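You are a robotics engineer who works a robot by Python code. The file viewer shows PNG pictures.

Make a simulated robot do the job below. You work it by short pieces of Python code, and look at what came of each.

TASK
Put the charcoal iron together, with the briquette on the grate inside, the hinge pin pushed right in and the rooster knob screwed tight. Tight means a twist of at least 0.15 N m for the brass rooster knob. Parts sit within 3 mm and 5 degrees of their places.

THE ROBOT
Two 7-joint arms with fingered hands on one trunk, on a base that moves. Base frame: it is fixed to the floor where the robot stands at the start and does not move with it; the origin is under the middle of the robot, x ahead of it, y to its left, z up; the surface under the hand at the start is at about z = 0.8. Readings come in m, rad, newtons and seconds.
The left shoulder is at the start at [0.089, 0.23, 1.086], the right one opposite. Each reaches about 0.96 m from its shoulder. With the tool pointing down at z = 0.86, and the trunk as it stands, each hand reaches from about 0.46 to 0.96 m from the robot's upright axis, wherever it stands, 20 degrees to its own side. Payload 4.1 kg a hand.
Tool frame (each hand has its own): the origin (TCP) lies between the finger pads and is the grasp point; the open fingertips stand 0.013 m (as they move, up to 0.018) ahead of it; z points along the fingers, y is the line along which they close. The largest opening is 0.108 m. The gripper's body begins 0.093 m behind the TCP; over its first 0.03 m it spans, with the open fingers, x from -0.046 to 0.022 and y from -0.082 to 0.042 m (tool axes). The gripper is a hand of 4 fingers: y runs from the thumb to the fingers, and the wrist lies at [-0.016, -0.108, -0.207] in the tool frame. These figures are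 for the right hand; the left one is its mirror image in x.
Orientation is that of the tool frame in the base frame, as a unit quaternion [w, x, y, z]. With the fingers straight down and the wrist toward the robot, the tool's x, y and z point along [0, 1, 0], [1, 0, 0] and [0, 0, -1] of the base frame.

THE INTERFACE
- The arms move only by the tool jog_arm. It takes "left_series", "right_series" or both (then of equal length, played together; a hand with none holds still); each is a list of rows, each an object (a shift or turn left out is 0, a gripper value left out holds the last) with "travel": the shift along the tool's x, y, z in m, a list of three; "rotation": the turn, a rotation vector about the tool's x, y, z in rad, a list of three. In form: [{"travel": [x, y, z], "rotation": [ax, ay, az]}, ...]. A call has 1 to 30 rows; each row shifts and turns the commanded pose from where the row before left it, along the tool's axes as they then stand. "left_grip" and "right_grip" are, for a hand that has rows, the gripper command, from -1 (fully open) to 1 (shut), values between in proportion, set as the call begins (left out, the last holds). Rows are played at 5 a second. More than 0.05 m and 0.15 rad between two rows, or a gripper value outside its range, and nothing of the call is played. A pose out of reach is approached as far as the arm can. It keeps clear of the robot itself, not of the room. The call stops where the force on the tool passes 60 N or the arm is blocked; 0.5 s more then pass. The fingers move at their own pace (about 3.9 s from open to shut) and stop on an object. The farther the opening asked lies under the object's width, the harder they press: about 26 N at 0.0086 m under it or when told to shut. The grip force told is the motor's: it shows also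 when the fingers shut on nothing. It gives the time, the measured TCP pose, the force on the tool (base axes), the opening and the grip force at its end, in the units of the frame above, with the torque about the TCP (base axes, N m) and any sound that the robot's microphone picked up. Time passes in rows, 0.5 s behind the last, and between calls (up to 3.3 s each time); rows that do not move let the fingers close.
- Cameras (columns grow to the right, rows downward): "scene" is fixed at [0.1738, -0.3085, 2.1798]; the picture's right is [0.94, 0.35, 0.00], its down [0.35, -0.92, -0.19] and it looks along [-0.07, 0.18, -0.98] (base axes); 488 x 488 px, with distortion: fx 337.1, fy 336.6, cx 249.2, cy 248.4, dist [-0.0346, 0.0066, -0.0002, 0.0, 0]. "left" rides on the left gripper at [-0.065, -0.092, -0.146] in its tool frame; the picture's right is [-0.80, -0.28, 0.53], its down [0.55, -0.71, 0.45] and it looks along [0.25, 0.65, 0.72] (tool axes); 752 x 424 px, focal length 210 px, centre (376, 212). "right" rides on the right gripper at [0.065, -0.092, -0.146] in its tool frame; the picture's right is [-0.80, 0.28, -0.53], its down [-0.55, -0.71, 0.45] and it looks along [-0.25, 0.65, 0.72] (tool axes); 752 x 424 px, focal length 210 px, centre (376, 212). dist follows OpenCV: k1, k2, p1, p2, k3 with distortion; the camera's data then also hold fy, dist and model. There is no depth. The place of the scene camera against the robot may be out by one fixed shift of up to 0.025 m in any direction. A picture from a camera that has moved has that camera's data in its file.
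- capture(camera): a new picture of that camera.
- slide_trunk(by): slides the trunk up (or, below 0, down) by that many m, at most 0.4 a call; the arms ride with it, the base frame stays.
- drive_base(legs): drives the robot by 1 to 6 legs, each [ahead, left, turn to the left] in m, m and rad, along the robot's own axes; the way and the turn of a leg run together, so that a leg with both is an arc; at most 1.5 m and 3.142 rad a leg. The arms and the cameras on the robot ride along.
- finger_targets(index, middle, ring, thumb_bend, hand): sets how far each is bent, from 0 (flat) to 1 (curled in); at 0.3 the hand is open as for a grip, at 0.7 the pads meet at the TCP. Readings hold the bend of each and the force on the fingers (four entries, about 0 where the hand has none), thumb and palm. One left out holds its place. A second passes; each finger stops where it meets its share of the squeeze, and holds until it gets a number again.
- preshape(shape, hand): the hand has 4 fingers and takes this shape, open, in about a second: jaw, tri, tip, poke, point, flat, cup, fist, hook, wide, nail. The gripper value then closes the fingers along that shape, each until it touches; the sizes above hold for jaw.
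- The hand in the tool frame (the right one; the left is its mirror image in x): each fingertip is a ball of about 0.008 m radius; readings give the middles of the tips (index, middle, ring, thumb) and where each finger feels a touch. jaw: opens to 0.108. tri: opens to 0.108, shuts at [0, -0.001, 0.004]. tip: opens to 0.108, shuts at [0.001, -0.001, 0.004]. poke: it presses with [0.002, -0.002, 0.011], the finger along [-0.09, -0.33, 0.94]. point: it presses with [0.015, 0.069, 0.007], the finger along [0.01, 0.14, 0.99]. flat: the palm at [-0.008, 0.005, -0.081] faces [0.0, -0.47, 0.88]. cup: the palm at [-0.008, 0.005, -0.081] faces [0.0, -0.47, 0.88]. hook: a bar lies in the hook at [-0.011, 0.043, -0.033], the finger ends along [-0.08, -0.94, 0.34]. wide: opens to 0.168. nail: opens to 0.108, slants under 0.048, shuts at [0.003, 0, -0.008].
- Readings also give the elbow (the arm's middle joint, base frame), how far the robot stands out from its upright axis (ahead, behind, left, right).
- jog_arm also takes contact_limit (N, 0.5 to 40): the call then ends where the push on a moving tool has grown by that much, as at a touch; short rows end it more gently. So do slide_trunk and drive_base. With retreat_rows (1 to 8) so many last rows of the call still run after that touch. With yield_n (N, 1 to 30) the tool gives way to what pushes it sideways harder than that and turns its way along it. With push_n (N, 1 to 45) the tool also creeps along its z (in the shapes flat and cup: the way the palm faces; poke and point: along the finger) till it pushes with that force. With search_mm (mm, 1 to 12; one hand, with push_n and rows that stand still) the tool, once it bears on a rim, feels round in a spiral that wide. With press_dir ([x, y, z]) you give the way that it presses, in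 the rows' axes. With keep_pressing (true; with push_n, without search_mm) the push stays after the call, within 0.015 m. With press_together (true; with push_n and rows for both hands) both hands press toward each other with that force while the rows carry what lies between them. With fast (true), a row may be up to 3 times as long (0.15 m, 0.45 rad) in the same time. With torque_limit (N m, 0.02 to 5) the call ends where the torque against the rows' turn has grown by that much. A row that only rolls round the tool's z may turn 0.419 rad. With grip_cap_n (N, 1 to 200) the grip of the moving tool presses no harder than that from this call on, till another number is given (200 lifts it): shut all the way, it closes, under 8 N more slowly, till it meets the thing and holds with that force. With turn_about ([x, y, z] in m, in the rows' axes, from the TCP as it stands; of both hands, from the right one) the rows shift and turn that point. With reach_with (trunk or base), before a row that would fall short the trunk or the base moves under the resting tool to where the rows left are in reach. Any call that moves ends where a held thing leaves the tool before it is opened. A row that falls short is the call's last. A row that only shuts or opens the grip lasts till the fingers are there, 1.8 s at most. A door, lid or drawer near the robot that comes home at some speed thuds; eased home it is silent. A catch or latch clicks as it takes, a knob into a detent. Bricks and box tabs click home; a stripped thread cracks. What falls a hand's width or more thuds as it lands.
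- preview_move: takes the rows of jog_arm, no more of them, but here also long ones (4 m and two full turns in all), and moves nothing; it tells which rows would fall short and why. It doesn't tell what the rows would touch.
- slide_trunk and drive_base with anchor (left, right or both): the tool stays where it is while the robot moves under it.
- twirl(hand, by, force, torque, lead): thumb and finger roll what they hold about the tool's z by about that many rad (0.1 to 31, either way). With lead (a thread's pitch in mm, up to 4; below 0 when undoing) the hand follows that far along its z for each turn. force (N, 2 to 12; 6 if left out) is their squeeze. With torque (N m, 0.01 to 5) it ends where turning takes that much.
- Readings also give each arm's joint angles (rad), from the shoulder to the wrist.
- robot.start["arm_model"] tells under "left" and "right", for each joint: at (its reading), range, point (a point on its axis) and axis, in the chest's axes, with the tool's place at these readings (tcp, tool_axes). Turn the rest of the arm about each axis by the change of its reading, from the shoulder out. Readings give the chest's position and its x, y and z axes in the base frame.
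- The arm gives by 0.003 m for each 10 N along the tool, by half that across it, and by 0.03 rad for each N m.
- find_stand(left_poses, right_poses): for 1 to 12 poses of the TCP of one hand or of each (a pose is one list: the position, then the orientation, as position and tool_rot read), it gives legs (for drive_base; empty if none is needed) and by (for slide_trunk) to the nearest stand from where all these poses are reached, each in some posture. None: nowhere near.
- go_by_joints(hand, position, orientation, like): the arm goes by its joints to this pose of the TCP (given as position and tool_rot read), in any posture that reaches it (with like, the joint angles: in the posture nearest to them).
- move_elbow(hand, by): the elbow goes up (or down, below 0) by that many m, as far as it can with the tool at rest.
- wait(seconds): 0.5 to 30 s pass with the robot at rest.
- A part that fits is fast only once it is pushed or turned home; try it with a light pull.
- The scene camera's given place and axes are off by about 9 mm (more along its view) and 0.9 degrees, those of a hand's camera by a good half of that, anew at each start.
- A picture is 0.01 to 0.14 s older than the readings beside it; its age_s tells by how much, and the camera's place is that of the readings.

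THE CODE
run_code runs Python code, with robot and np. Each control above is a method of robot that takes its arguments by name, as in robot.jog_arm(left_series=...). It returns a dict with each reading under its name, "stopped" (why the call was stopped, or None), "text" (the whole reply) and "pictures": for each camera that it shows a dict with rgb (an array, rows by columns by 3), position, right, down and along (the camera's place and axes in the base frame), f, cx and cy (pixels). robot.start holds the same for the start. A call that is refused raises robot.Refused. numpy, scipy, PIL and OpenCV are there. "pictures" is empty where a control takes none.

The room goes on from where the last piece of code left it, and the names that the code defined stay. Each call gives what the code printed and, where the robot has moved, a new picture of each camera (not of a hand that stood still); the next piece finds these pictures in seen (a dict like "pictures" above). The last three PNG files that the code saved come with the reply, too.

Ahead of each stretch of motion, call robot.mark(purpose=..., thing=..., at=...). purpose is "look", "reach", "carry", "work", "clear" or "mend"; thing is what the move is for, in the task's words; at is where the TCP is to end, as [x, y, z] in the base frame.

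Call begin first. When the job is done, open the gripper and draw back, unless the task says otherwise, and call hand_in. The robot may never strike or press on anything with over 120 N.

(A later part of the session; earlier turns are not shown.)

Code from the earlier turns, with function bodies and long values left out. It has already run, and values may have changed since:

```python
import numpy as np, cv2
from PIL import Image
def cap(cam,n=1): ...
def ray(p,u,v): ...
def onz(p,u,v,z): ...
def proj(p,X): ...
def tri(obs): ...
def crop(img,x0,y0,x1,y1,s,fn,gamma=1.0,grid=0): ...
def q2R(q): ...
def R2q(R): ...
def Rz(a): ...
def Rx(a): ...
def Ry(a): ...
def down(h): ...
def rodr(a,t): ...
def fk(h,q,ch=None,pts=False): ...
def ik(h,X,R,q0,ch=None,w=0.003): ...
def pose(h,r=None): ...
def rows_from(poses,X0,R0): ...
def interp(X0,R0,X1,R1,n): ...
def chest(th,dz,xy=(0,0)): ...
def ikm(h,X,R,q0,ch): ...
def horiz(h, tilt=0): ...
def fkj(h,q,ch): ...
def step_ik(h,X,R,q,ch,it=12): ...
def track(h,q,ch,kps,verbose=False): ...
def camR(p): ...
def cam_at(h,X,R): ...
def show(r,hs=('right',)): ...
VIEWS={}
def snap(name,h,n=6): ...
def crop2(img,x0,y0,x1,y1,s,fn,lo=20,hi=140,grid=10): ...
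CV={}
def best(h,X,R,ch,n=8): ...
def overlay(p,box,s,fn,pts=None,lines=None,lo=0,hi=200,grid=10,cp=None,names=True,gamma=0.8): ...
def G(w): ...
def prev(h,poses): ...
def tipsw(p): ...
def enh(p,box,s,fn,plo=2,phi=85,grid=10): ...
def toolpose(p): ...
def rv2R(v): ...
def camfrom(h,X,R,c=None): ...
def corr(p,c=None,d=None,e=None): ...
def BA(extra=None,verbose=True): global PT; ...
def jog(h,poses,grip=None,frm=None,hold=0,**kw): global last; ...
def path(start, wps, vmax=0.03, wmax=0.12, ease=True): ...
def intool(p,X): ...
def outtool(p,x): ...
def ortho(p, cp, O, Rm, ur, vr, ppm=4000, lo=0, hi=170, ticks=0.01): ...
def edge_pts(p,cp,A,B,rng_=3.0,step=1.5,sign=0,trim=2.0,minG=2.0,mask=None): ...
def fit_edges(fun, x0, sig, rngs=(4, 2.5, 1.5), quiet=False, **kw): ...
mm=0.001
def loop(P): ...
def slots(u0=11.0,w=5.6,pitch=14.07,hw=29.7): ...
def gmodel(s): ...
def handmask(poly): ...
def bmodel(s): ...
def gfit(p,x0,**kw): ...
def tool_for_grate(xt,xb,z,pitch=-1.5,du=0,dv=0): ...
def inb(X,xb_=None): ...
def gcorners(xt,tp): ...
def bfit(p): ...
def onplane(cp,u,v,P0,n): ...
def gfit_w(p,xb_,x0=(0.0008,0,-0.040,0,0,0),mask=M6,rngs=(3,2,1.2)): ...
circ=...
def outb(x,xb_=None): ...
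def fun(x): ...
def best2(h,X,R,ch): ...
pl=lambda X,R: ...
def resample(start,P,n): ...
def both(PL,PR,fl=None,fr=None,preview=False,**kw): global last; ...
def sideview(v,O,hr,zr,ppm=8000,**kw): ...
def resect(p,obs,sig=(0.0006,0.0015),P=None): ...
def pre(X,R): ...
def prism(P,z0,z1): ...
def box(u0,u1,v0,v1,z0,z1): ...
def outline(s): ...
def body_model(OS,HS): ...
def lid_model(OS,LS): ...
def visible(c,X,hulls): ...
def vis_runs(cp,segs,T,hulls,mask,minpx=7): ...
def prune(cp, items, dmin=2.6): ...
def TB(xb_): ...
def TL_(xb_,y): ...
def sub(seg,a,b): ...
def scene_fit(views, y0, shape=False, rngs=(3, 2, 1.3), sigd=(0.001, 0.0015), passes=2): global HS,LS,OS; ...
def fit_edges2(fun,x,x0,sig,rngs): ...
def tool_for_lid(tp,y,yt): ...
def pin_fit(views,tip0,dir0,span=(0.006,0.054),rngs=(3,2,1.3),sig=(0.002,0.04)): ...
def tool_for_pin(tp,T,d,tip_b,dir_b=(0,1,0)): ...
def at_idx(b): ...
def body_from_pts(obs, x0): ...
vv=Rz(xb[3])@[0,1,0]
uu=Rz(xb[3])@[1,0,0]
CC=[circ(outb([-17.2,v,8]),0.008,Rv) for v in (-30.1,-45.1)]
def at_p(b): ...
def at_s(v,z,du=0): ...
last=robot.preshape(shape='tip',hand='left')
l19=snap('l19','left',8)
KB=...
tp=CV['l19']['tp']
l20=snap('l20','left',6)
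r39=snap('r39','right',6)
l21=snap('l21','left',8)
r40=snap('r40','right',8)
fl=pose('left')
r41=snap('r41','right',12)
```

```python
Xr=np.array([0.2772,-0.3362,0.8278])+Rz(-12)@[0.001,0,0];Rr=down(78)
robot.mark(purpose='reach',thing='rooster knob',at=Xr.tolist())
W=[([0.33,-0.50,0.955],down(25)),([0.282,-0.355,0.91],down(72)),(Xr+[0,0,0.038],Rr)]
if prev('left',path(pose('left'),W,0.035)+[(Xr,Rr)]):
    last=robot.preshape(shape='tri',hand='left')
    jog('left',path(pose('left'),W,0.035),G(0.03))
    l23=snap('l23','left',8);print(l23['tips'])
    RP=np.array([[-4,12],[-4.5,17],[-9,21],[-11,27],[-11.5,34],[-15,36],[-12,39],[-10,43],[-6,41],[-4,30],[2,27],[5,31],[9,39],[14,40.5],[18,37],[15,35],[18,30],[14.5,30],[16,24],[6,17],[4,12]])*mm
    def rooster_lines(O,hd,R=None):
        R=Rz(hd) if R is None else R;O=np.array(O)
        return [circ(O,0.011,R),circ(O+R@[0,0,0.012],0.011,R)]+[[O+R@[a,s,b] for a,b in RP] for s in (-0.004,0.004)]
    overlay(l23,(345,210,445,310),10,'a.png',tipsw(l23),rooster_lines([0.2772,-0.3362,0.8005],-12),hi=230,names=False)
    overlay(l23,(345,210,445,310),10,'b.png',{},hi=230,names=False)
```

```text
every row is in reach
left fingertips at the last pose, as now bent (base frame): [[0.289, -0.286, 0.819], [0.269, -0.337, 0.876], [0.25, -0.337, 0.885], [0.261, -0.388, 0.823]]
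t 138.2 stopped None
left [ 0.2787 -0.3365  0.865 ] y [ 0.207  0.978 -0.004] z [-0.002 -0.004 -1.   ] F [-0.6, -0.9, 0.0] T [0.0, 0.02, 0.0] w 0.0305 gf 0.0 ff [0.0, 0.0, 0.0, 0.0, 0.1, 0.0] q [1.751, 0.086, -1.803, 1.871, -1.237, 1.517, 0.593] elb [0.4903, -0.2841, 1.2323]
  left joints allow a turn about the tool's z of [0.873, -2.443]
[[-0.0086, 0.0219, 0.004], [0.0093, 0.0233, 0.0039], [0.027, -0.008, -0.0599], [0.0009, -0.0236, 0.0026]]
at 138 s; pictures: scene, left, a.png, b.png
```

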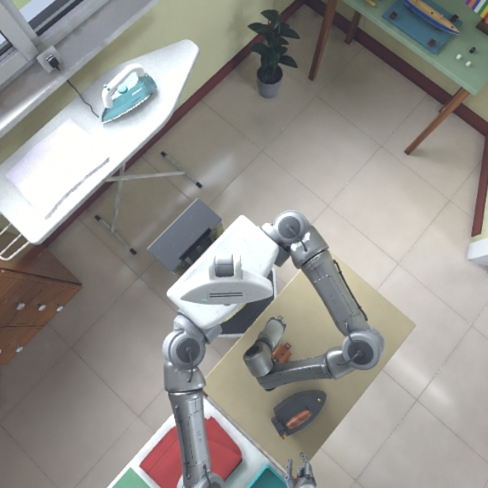

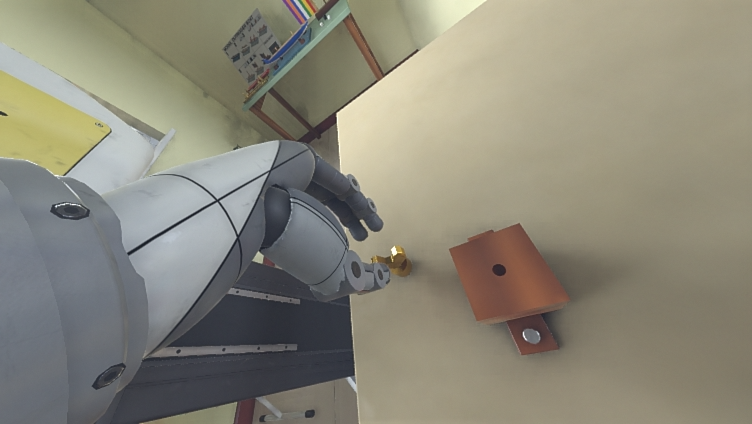

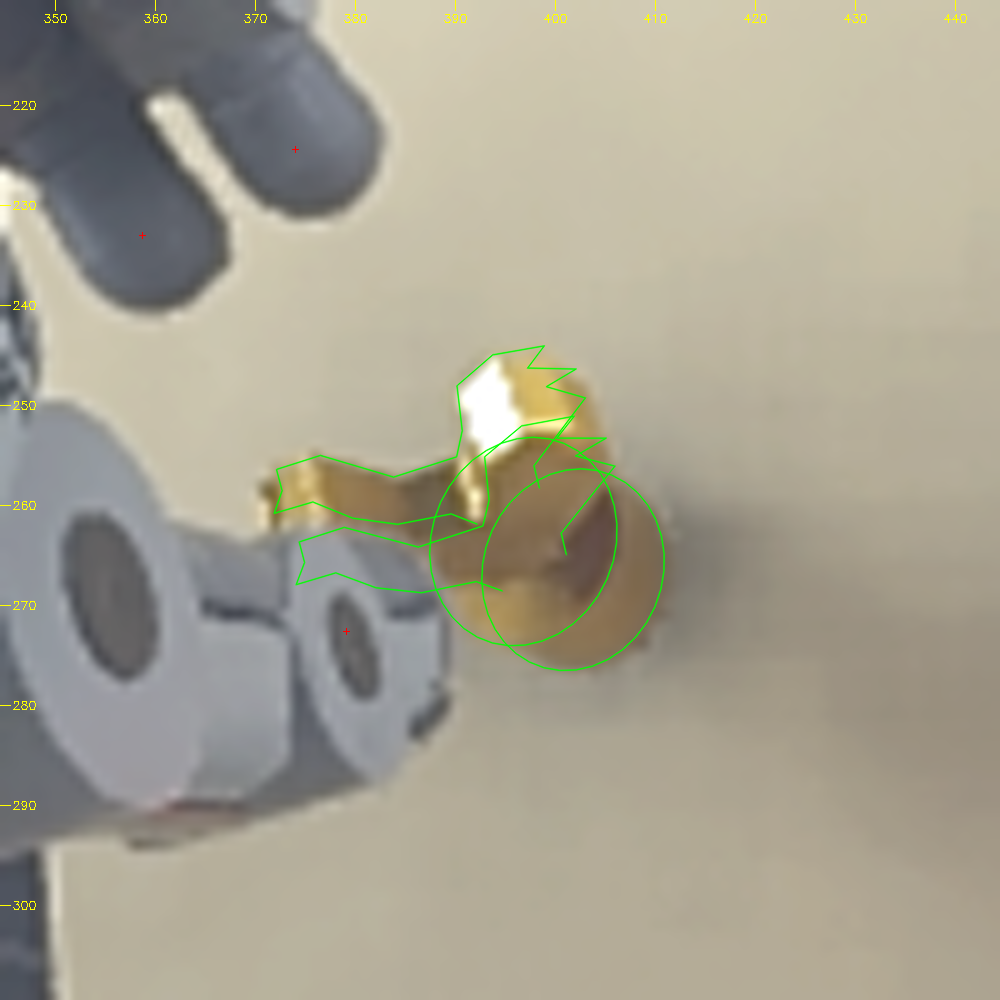

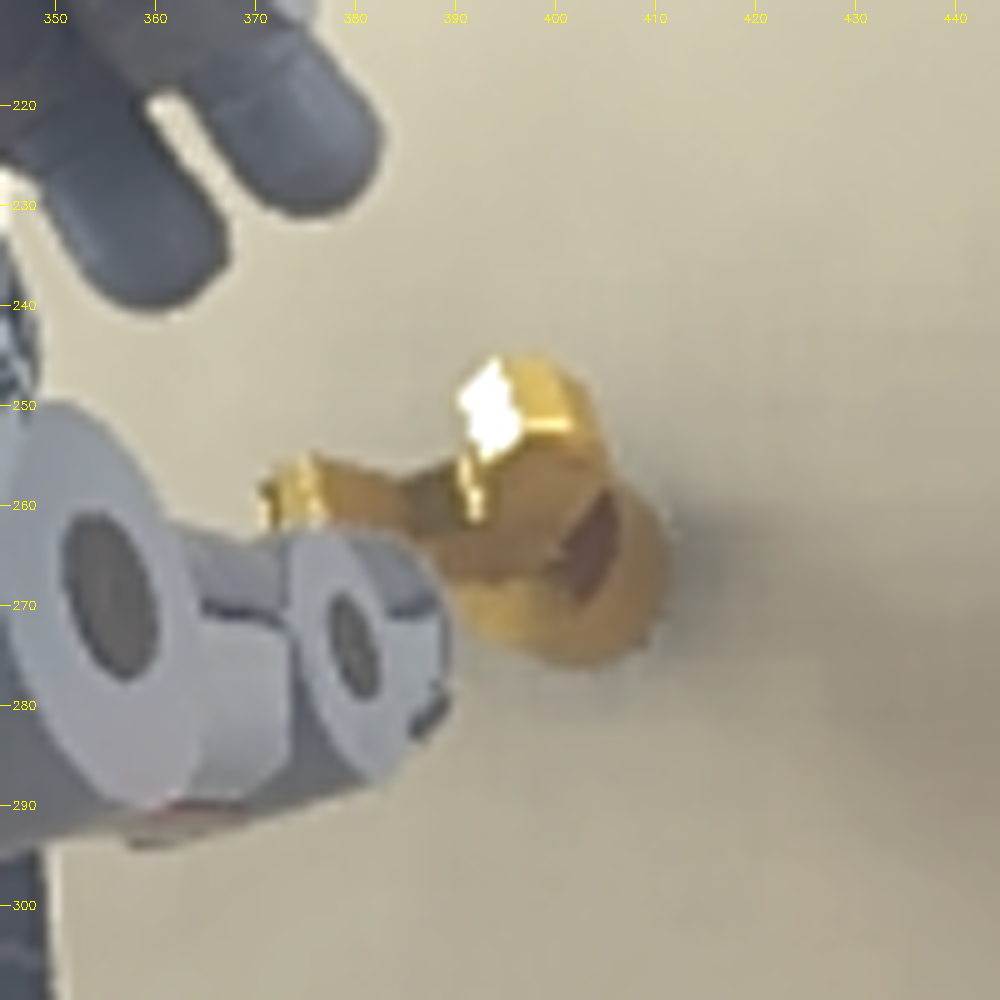

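```python
import inspect
print(pose('left'), pose('right'))
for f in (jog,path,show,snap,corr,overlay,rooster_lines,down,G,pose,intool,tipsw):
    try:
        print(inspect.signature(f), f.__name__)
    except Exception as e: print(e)
print(last.keys())
print(last['text'][:2500])
print(Xr,Rr)
v=snap('l24','left',3)
from PIL import Image
overlay(VIEWS['l24'],(176,20,576,320),3,'a.png',[],[])
```

```text
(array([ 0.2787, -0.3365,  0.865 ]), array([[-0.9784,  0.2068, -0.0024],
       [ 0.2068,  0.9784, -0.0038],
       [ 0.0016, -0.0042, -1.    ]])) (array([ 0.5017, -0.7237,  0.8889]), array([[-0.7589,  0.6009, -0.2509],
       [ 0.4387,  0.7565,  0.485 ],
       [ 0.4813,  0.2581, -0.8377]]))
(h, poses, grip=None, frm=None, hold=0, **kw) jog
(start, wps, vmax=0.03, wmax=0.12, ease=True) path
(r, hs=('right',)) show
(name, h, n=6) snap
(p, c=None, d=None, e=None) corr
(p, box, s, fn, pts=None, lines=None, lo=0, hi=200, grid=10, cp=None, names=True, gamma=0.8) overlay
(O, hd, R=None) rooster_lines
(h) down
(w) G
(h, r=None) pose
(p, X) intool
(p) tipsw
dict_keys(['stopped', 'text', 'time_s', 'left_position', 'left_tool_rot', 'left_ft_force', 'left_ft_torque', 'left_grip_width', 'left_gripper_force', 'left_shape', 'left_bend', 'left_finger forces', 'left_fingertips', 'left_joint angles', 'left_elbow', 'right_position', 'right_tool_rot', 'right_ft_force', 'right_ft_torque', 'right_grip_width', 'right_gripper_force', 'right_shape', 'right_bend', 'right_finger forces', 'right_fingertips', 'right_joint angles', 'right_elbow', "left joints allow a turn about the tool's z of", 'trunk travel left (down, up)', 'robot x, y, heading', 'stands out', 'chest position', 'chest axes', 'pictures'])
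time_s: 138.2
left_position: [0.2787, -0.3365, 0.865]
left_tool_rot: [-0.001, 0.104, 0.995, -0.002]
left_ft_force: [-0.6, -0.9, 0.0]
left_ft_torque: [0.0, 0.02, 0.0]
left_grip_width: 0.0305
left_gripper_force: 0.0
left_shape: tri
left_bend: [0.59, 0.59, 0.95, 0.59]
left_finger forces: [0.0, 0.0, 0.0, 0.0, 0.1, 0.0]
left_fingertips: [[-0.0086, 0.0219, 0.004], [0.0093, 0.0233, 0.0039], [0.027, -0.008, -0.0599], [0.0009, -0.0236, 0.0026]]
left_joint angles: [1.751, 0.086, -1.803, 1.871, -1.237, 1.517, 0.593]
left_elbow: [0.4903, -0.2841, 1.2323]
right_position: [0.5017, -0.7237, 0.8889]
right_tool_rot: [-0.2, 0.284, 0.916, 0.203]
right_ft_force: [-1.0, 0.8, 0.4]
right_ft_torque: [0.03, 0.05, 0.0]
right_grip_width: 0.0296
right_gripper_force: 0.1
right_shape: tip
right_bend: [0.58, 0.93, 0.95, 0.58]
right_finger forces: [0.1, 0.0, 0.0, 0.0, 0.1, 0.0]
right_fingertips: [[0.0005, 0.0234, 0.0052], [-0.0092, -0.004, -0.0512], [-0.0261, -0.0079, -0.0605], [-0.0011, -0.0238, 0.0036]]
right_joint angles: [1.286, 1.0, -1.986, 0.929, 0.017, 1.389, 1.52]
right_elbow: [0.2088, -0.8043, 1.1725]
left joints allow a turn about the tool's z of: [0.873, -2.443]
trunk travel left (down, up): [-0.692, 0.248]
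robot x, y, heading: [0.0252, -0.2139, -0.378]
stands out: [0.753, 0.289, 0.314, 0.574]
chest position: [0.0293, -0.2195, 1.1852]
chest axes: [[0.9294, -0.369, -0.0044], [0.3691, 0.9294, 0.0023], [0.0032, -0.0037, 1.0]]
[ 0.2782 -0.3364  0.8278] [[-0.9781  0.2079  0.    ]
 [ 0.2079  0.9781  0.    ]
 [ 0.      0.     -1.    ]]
at 138 s; pictures: a.png
```

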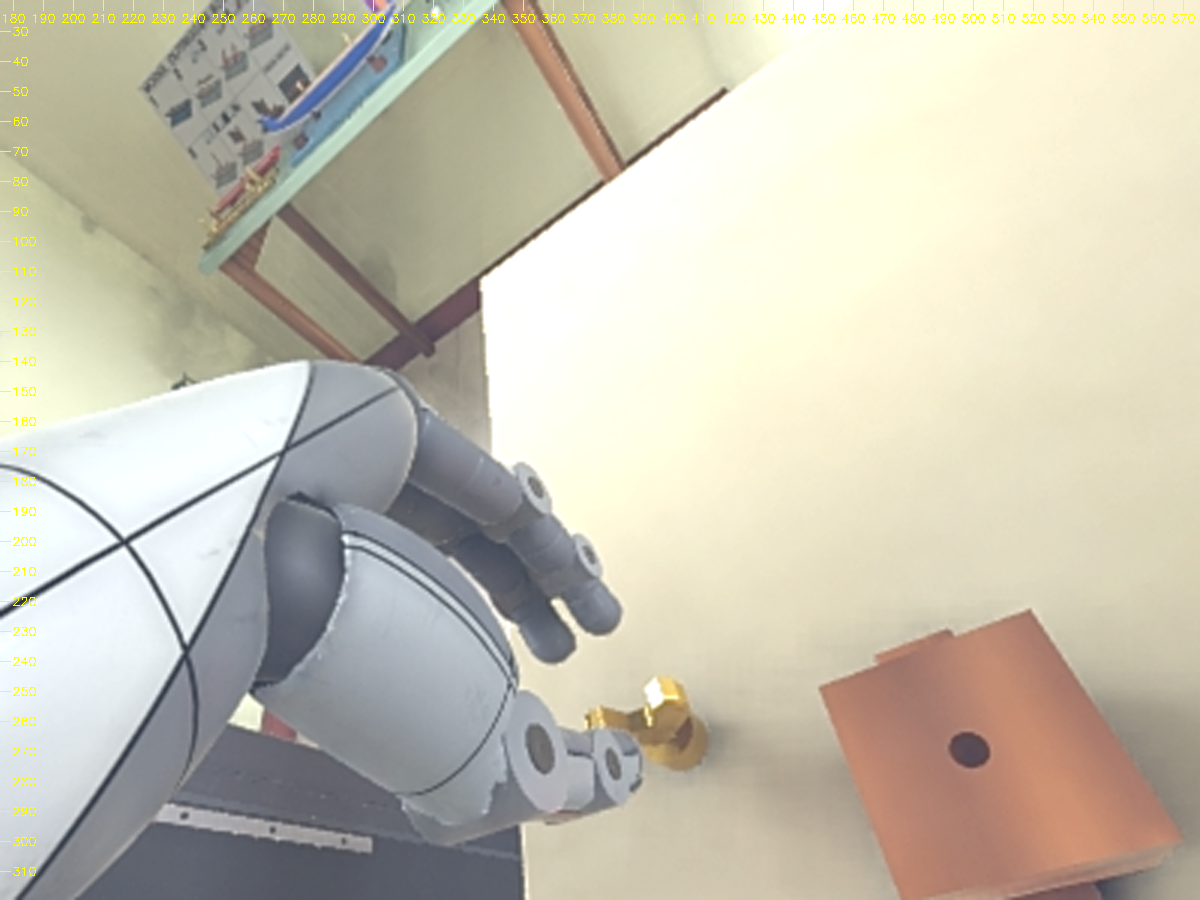

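```python
robot.mark(purpose="reach", thing="rooster knob", at=[float(x) for x in Xr])
tp=corr(VIEWS['l24'])['tp']
P=path(tp,[(Xr,Rr)],vmax=0.012)
print(len(P))
r=jog('left',P,frm=tp)
show(r,('left',))
v=snap('l25','left',4)
overlay(VIEWS['l25'],(316,160,436,280),8,'a.png',[],rooster_lines(np.array([0.2772,-0.3362,0.8005]),-12))
print(corr(VIEWS['l25'])['tp'])
```

```text
6
t 139.7 stopped None
left [ 0.2779 -0.3348  0.8268] y [ 0.205  0.979 -0.004] z [-0.    -0.004 -1.   ] F [-0.1, 0.1, 0.9] T [0.0, 0.02, 0.0] w 0.0305 gf 0.1 ff [0.0, 0.0, 0.0, 0.0, 0.0, 0.1] q [1.693, 0.044, -1.864, 1.826, -1.292, 1.48, 0.592] elb [0.4824, -0.2877, 1.2024]
  left joints allow a turn about the tool's z of [0.698, -2.443]
t 139.7 stopped None
left [ 0.2779 -0.3348  0.8268] y [ 0.205  0.979 -0.004] z [-0.    -0.004 -1.   ] F [-0.1, 0.1, 0.9] T [0.0, 0.02, 0.0] w 0.0305 gf 0.1 ff [0.0, 0.0, 0.0, 0.0, 0.0, 0.1] q [1.693, 0.044, -1.864, 1.826, -1.292, 1.48, 0.592] elb [0.4824, -0.2877, 1.2024]
  left joints allow a turn about the tool's z of [0.698, -2.443]
(array([ 0.2783, -0.335 ,  0.8258]), array([[-0.9787,  0.2053, -0.0016],
       [ 0.2053,  0.9787, -0.0023],
       [ 0.0011, -0.0026, -1.    ]]))
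at 140 s; pictures: scene, left, a.png
```

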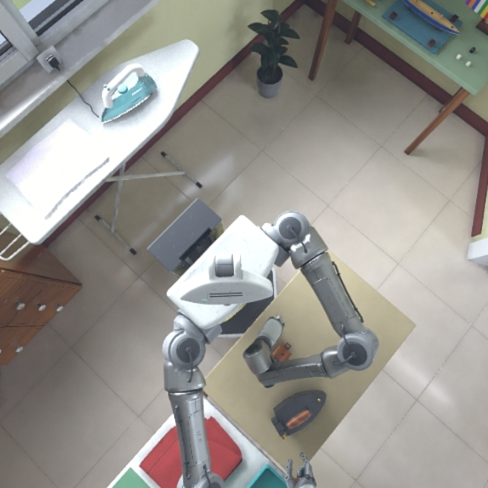

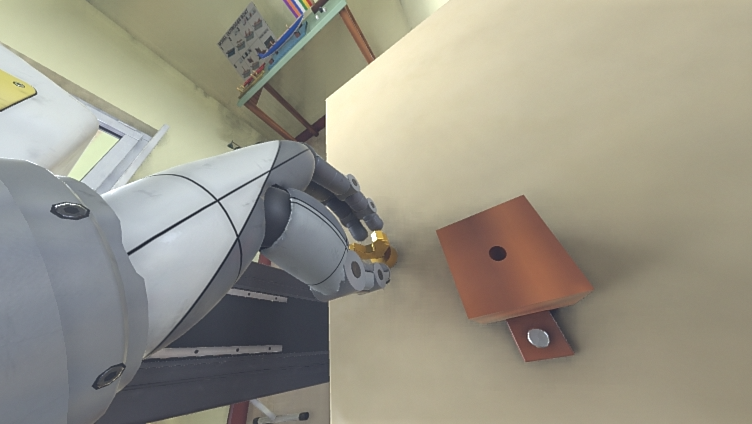

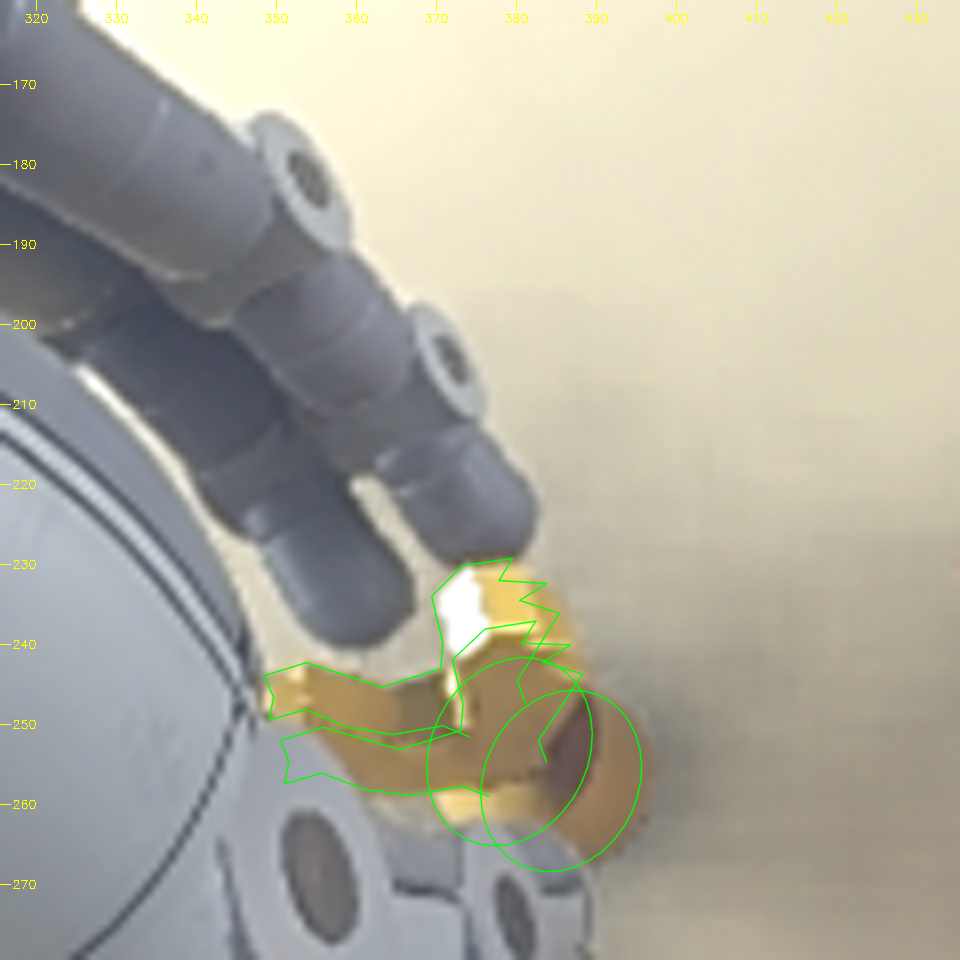

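```python
tp=corr(VIEWS['l25'])['tp']
r=jog('left',[(np.array([0.2783,-0.3358,0.8265]),Rr)],grip=1.0,frm=tp,hold=8,grip_cap_n=16)
print(r['left_fingertips'], r['left_bend'])
print([k for k in r.keys() if 'touch' in k])
print(r['text'][:900])
v=snap('l26','left',4)
overlay(VIEWS['l26'],(316,180,436,300),8,'a.png',[],rooster_lines(np.array([0.2772,-0.3362,0.8005]),-12))
print(corr(VIEWS['l26'])['tp'])
```

```text
t 142.0 stopped None
left [ 0.2793 -0.3356  0.8268] y [0.215 0.977 0.001] z [ 0.008 -0.001 -1.   ] F [0.1, 0.3, -0.2] T [-0.01, -0.01, -0.01] w 0.0052 gf 16.0 ff [8.1, 6.4, 0.1, 0.0, 14.3, 0.0] q [1.698, 0.037, -1.866, 1.824, -1.292, 1.487, 0.59] elb [0.4818, -0.2914, 1.2047]
  left_mean force [0.14, -0.08, 0.29]
  left_touch [[-0.0104, 0.0024, 0.0038], [0.0104, 0.0032, 0.0023], None, [-0.0001, -0.0048, 0.0031]]
  right_mean force [0.07, -0.13, 0.09]
  left joints allow a turn about the tool's z of [0.698, -2.443]
[[-0.0095, 0.0086, 0.004], [0.0099, 0.0083, 0.0048], [0.027, -0.0064, -0.0693], [-0.0009, -0.011, 0.0018]] [0.7, 0.7, 1.0, 0.67]
['left_touch']
time_s: 142.0
left_position: [0.2793, -0.3356, 0.8268]
left_tool_rot: [0.004, 0.108, 0.994, 0.0]
left_ft_force: [0.1, 0.3, -0.2]
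left_mean force: [0.14, -0.08, 0.29]
left_ft_torque: [-0.01, -0.01, -0.01]
left_grip_width: 0.0052
left_gripper_force: 16.0
left_shape: tri
left_bend: [0.7, 0.7, 1.0, 0.67]
left_finger forces: [8.1, 6.4, 0.1, 0.0, 14.3, 0.0]
left_fingertips: [[-0.0095, 0.0086, 0.004], [0.0099, 0.0083, 0.0048], [0.027, -0.0064, -0.0693], [-0.0009, -0.011, 0.0018]]
left_touch: [[-0.0104, 0.0024, 0.0038], [0.0104, 0.0032, 0.0023], -, [-0.0001, -0.0048, 0.0031]]
left_joint angles: [1.698, 0.037, -1.866, 1.824, -1.292, 1.487, 0.59]
left_elbow: [0.4818, -0.2914, 1.2047]
right_position: [0.5017, -0.7238, 0.889]
right_tool_rot: [-0.2, 0.284, 0.916, 0.203]
right_ft_force: [0.1, 1.3, 0.1]
right_mean force: [0.07, -0.13, 0.09]
right_ft_torque: [-0.02, -0.02, -0.02]
right_grip_width: 0.029
(array([ 0.2791, -0.3358,  0.8259]), array([[-0.9767,  0.2145,  0.0066],
       [ 0.2145,  0.9767,  0.0017],
       [-0.0061,  0.0031, -1.    ]]))
at 142 s; pictures: scene, left, a.png
```

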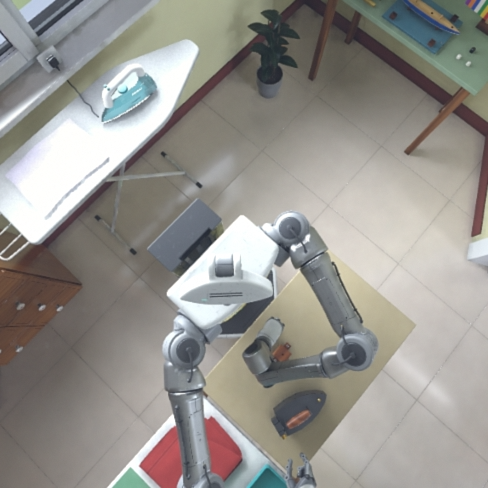

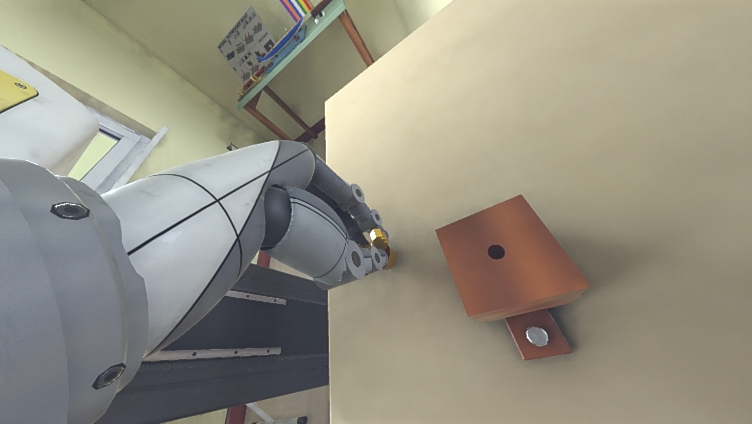

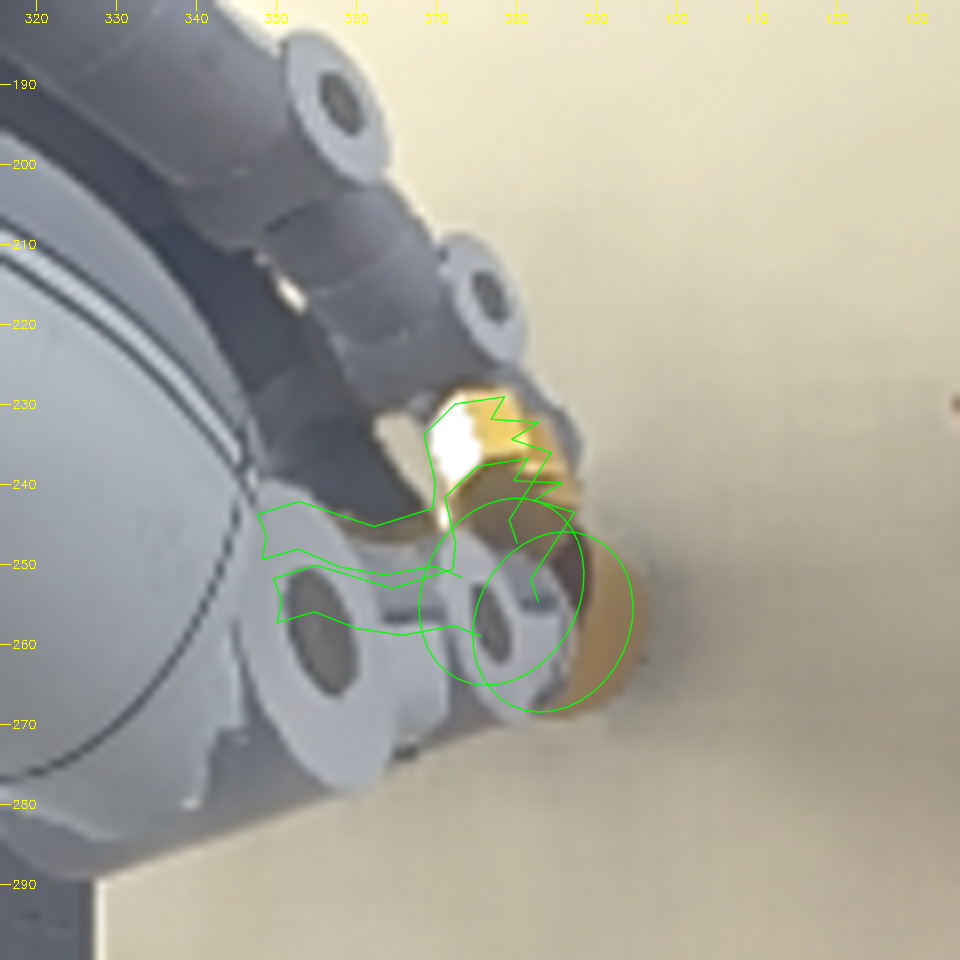

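```python
tp=corr(VIEWS['l26'])['tp']
ST=outb([160.2,0,14.3]); print(ST)
KT=np.array([0.0002,-0.0008,0.0258])  # knob bottom centre in tool
R1=down(92)
Xh=ST+np.array([0,0,0.03])-R1@KT
print(Xh)
X0=tp[0]
wps=[(X0+np.array([0.0,0.0,0.025]),down(78)),(X0+np.array([0.015,-0.005,0.07]),down(79)),(X0+np.array([0.06,-0.04,0.10]),down(82)),(Xh+np.array([-0.03,0.022,0.004]),down(91)),(Xh,R1)]
P=path(tp,wps,vmax=0.03)
print(len(P))
for X,R in P: print(np.round(X,4))
prev('left',P)
```

```text
[ 0.5197 -0.5125  0.8751]
[ 0.5198 -0.5117  0.9309]
15
[ 0.2791 -0.3358  0.8345]
[ 0.2792 -0.3359  0.8539]
[ 0.2868 -0.3382  0.8824]
[ 0.2998 -0.344   0.9031]
[ 0.3194 -0.3597  0.9186]
[ 0.3411 -0.3774  0.9262]
[ 0.3622 -0.3936  0.9287]
[ 0.3841 -0.4103  0.9308]
[ 0.4066 -0.4273  0.9324]
[ 0.4293 -0.4444  0.9336]
[ 0.4522 -0.4616  0.9344]
[ 0.4749 -0.4786  0.9348]
[ 0.4974 -0.4952  0.9345]
[ 0.5131 -0.5067  0.9321]
[ 0.5198 -0.5117  0.9309]
every row is in reach
left fingertips at the last pose, as now bent (base frame): [[0.529, -0.503, 0.926], [0.509, -0.504, 0.926], [0.493, -0.518, 0.999], [0.521, -0.522, 0.928]]
at 142 s; pictures: scene
```

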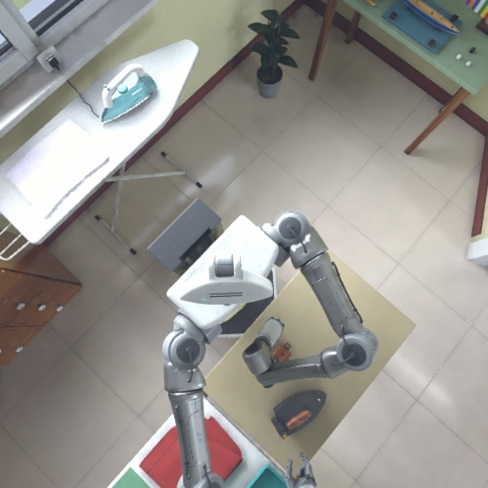

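```python
robot.mark(purpose="carry", thing="rooster knob", at=[float(x) for x in (ST-R1@KT)])
r=jog('left',P,frm=tp,hold=1)
print(r['left_fingertips'])
v=snap('l27','left',6); v=snap('r40','right',6)
tp=corr(VIEWS['l27'])['tp']; print(tp)
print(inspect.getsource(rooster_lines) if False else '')
Kb=tp[0]+tp[1]@KT
hd=np.degrees(np.arctan2(-tp[1][1,0],-tp[1][0,0]))
L=rooster_lines(Kb,hd)+[circ(ST,0.004,np.eye(3)),circ(ST-np.array([0,0,0.0086]),0.004,np.eye(3))]
overlay(VIEWS['l27'],(336,200,436,300),10,'a.png',[],L)
overlay(VIEWS['l27'],(336,200,436,300),10,'b.png',[],[])
overlay(VIEWS['r40'],(290,110,380,200),11,'c.png',[],L)
```

```text
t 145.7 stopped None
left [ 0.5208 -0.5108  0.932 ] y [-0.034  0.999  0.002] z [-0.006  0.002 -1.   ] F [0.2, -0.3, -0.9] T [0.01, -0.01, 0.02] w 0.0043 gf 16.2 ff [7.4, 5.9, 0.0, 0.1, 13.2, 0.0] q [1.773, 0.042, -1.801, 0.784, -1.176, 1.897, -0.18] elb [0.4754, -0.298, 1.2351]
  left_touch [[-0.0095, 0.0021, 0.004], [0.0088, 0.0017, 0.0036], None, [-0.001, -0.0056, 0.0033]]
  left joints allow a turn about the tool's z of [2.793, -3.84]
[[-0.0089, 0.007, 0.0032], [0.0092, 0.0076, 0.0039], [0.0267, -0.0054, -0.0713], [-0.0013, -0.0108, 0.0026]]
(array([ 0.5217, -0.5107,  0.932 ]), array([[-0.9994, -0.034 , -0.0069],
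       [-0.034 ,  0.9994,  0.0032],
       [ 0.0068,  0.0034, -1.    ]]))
at 146 s; pictures: scene, left, a.png, b.png, c.png
```

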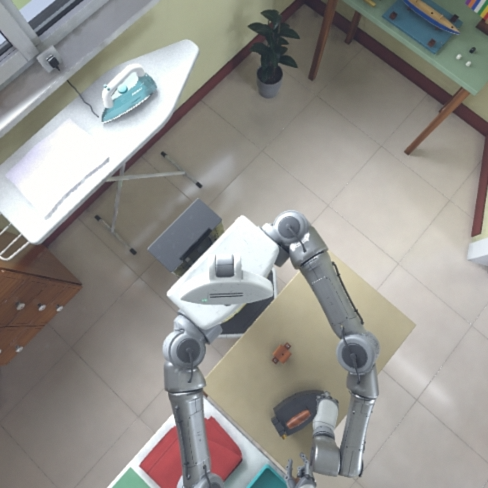

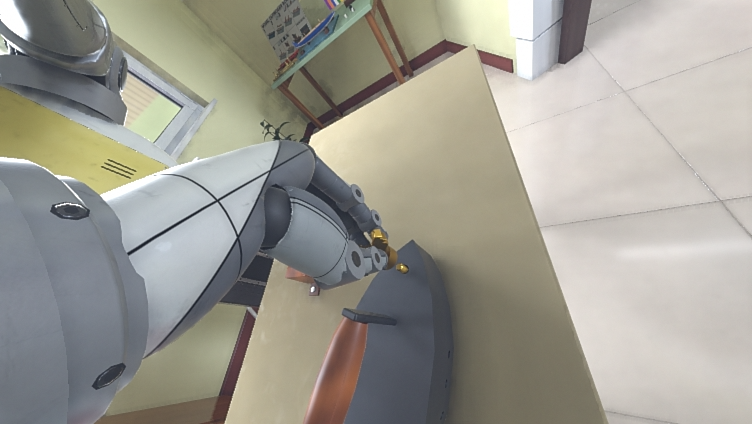

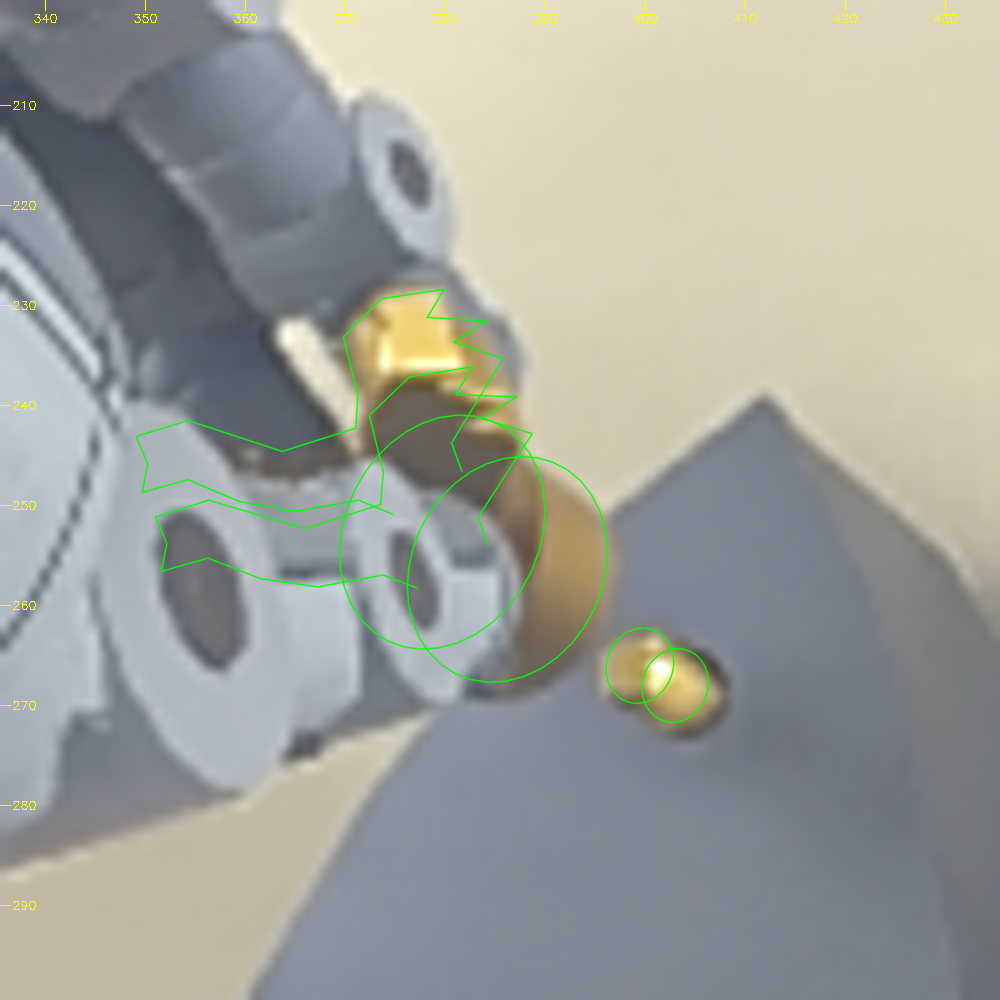

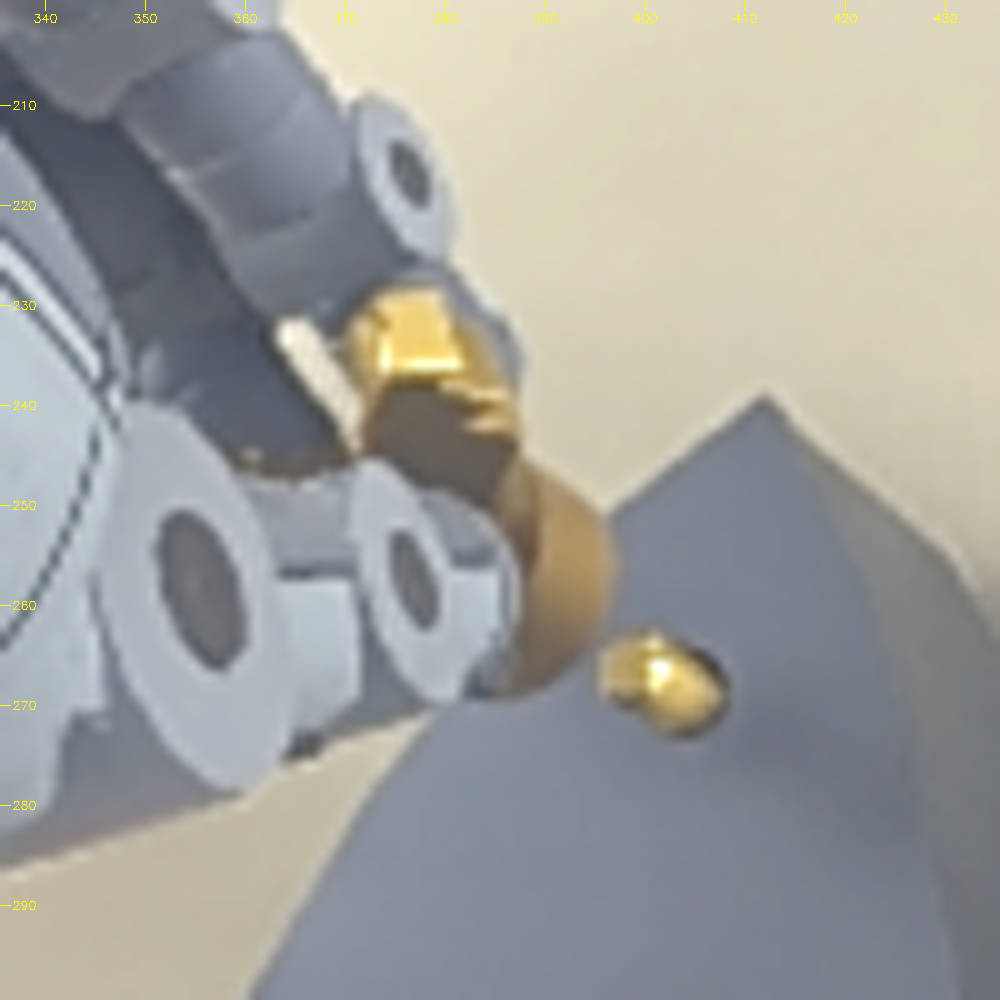

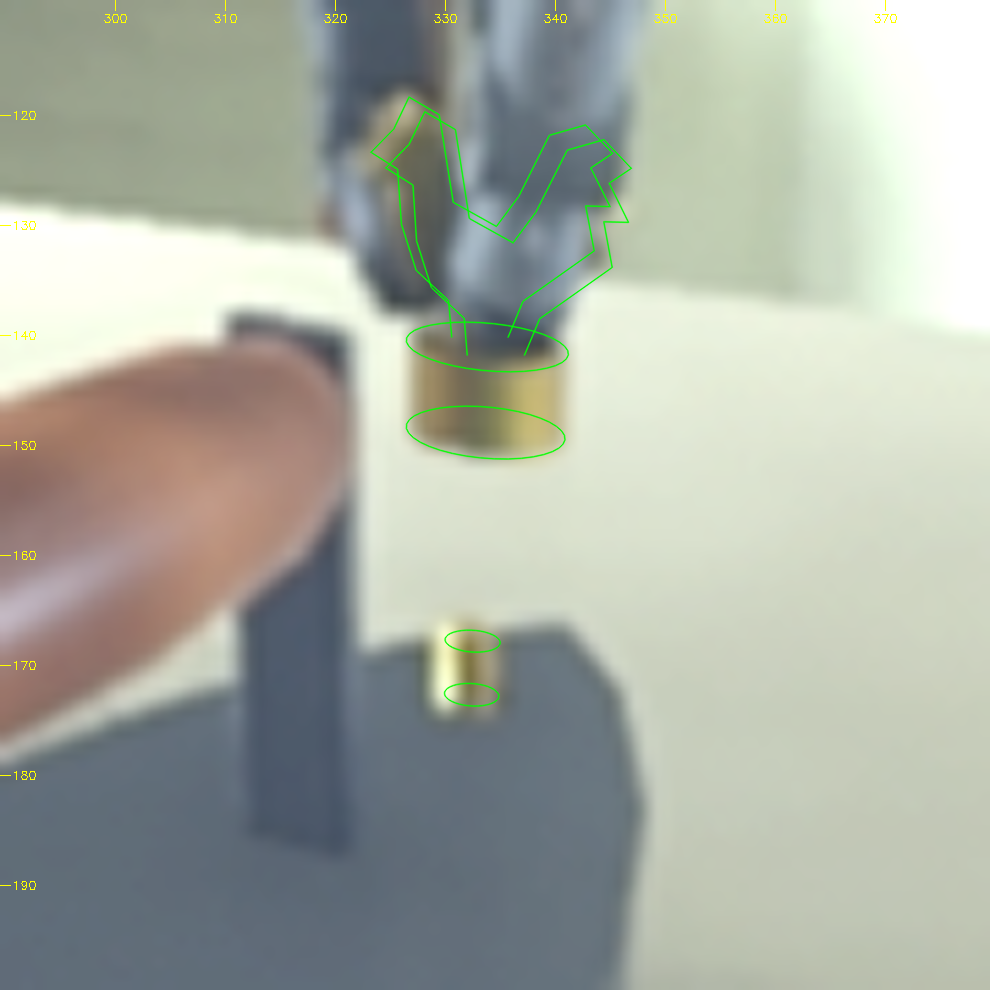

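```python
cl=corr(VIEWS['l27']); cr=corr(VIEWS['r40'])
print(proj(cl,Kb),proj(cr,Kb),proj(cl,ST),proj(cr,ST))
pl=np.ravel(proj(cl,Kb))[:2]; pr=np.ravel(proj(cr,Kb))[:2]
kb=tri([(cl,pl[0]+1.0,pl[1]+1.6),(cr,pr[0]+0.3,pr[1]+0.2)]); print('knob',kb,Kb)
sl=np.ravel(proj(cl,ST))[:2]; sr=np.ravel(proj(cr,ST))[:2]
st=tri([(cl,sl[0]-0.2,sl[1]+0.3),(cr,sr[0]-0.6,sr[1]-0.5)]); print('stud top',st)
SB=ST-np.array([0,0,0.0086])
sl=np.ravel(proj(cl,SB))[:2]; sr=np.ravel(proj(cr,SB))[:2]
sb=tri([(cl,sl[0]+1.0,sl[1]+0.8),(cr,sr[0]-0.5,sr[1]+0.6)]); print('stud bot',sb)
overlay(VIEWS['l27'],(364,222,414,278),20,'a.png',[],[],hi=255)
overlay(VIEWS['r40'],(312,130,352,180),22,'b.png',[],[],hi=255)
```

```text
[[385.9228 256.1288]] [[333.6572 148.7237]] [[399.4122 265.989 ]] [[332.4296 167.7355]]
knob (array([ 0.5215, -0.5134,  0.9063]), [0.0002895280618333335, 0.0002895280618333313]) [ 0.5213 -0.5115  0.9062]
stud top (array([ 0.5191, -0.5126,  0.8758]), [0.0005158183971821287, 0.0005158183971822288])
stud bot (array([ 0.5193, -0.5128,  0.8652]), [0.0006687392498295106, 0.0006687392498295906])
at 146 s; pictures: a.png, b.png
```

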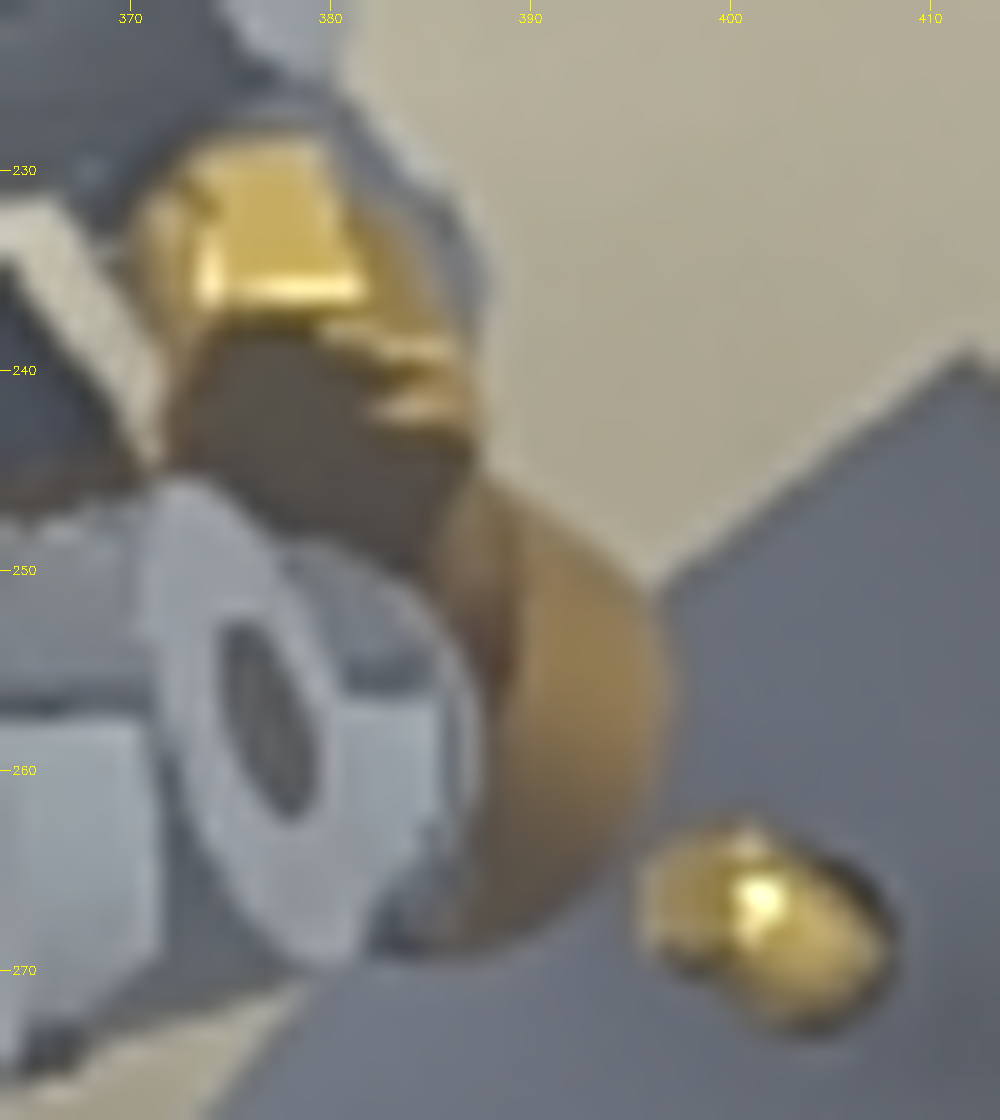

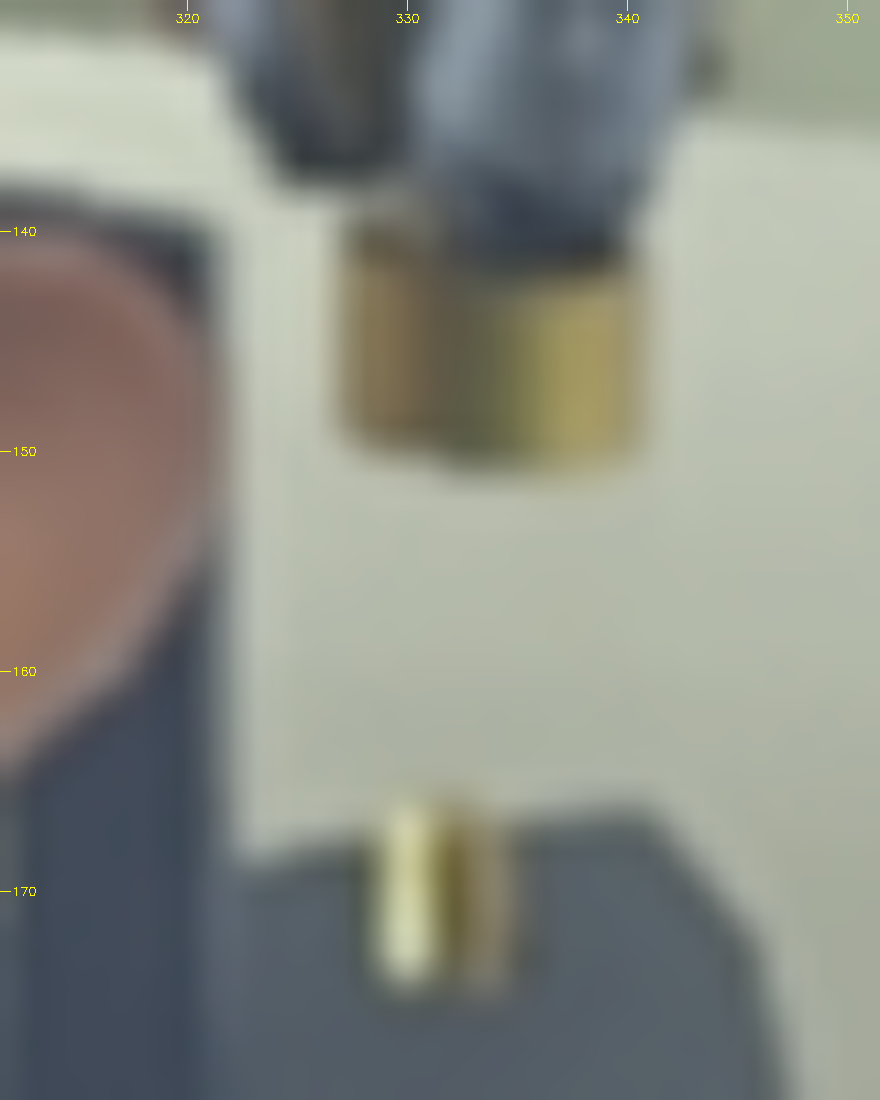

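```python
STt=np.array([0.5192,-0.5127,0.8762])
KT=tp[1].T@(kb[0]-tp[0]); print(KT)
Q=Rx(-1.8); print(Q@np.array([0,-0.04,1]))
def kpose(hd,z,KT_=None,Q_=None,xy=None):
    KT_=KT if KT_ is None else KT_
    Q_=Q if Q_ is None else Q_
    xy=STt[:2] if xy is None else xy
    R=down(hd)@Q_
    return (np.array([xy[0],xy[1],z])-R@KT_,R)
P=path(tp,[kpose(92,0.890),kpose(92,0.8795)],vmax=0.008)
print(len(P))
r=jog('left',P,frm=tp)
def look(nl,nr,n=5):
    global tp,Kb
    snap(nl,'left',n); snap(nr,'right',n)
    tp=corr(VIEWS[nl])['tp']
    Kb=tp[0]+tp[1]@KT
    print('tcp',tp[0],'knob bottom',Kb,'off',np.round((Kb-STt)*1000,1),'axis',np.round(tp[1]@Q.T@np.array([0,0,1.]),3),'hd',np.degrees(np.arctan2(tp[1][1,1],tp[1][0,1])))
    L=[circ(Kb,0.011,np.eye(3)),circ(Kb+np.array([0,0,0.012]),0.011,np.eye(3)),circ(STt,0.0035,np.eye(3)),circ(np.array([STt[0],STt[1],0.8655]),0.005,np.eye(3))]
    overlay(VIEWS[nl],(346,210,426,290),12,'a.png',[],L)
    overlay(VIEWS[nr],(302,130,362,190),16,'b.png',[],L,hi=255)
    overlay(VIEWS[nr],(302,130,362,190),16,'c.png',[],[],hi=255)
look('l28','r41')
```

```text
[ 0.     -0.0027  0.0256]
[ 0.     -0.0086  1.0008]
6
t 148.1 stopped None
left [ 0.5178 -0.5112  0.9055] y [-0.036  0.999  0.024] z [ 0.004  0.024 -1.   ] F [0.2, 0.1, -0.7] T [0.03, 0.01, 0.0] w 0.0049 gf 16.1 ff [7.7, 6.1, 0.0, 0.0, 13.8, 0.0] q [1.738, -0.009, -1.829, 0.731, -1.196, 1.892, -0.183] elb [0.4668, -0.3065, 1.2158]
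  left_touch [[-0.0091, 0.0022, 0.0039], [0.0086, 0.0023, 0.0038], None, [-0.0014, -0.0054, 0.003]]
  left joints allow a turn about the tool's z of [2.793, -3.491]
tcp [ 0.5171 -0.5117  0.9049] knob bottom [ 0.5173 -0.5137  0.8792] off [-1.9 -1.   3. ] axis [ 0.004 -0.005 -1.   ] hd 92.03398736514268
at 148 s; pictures: scene, left, a.png, b.png, c.png
```

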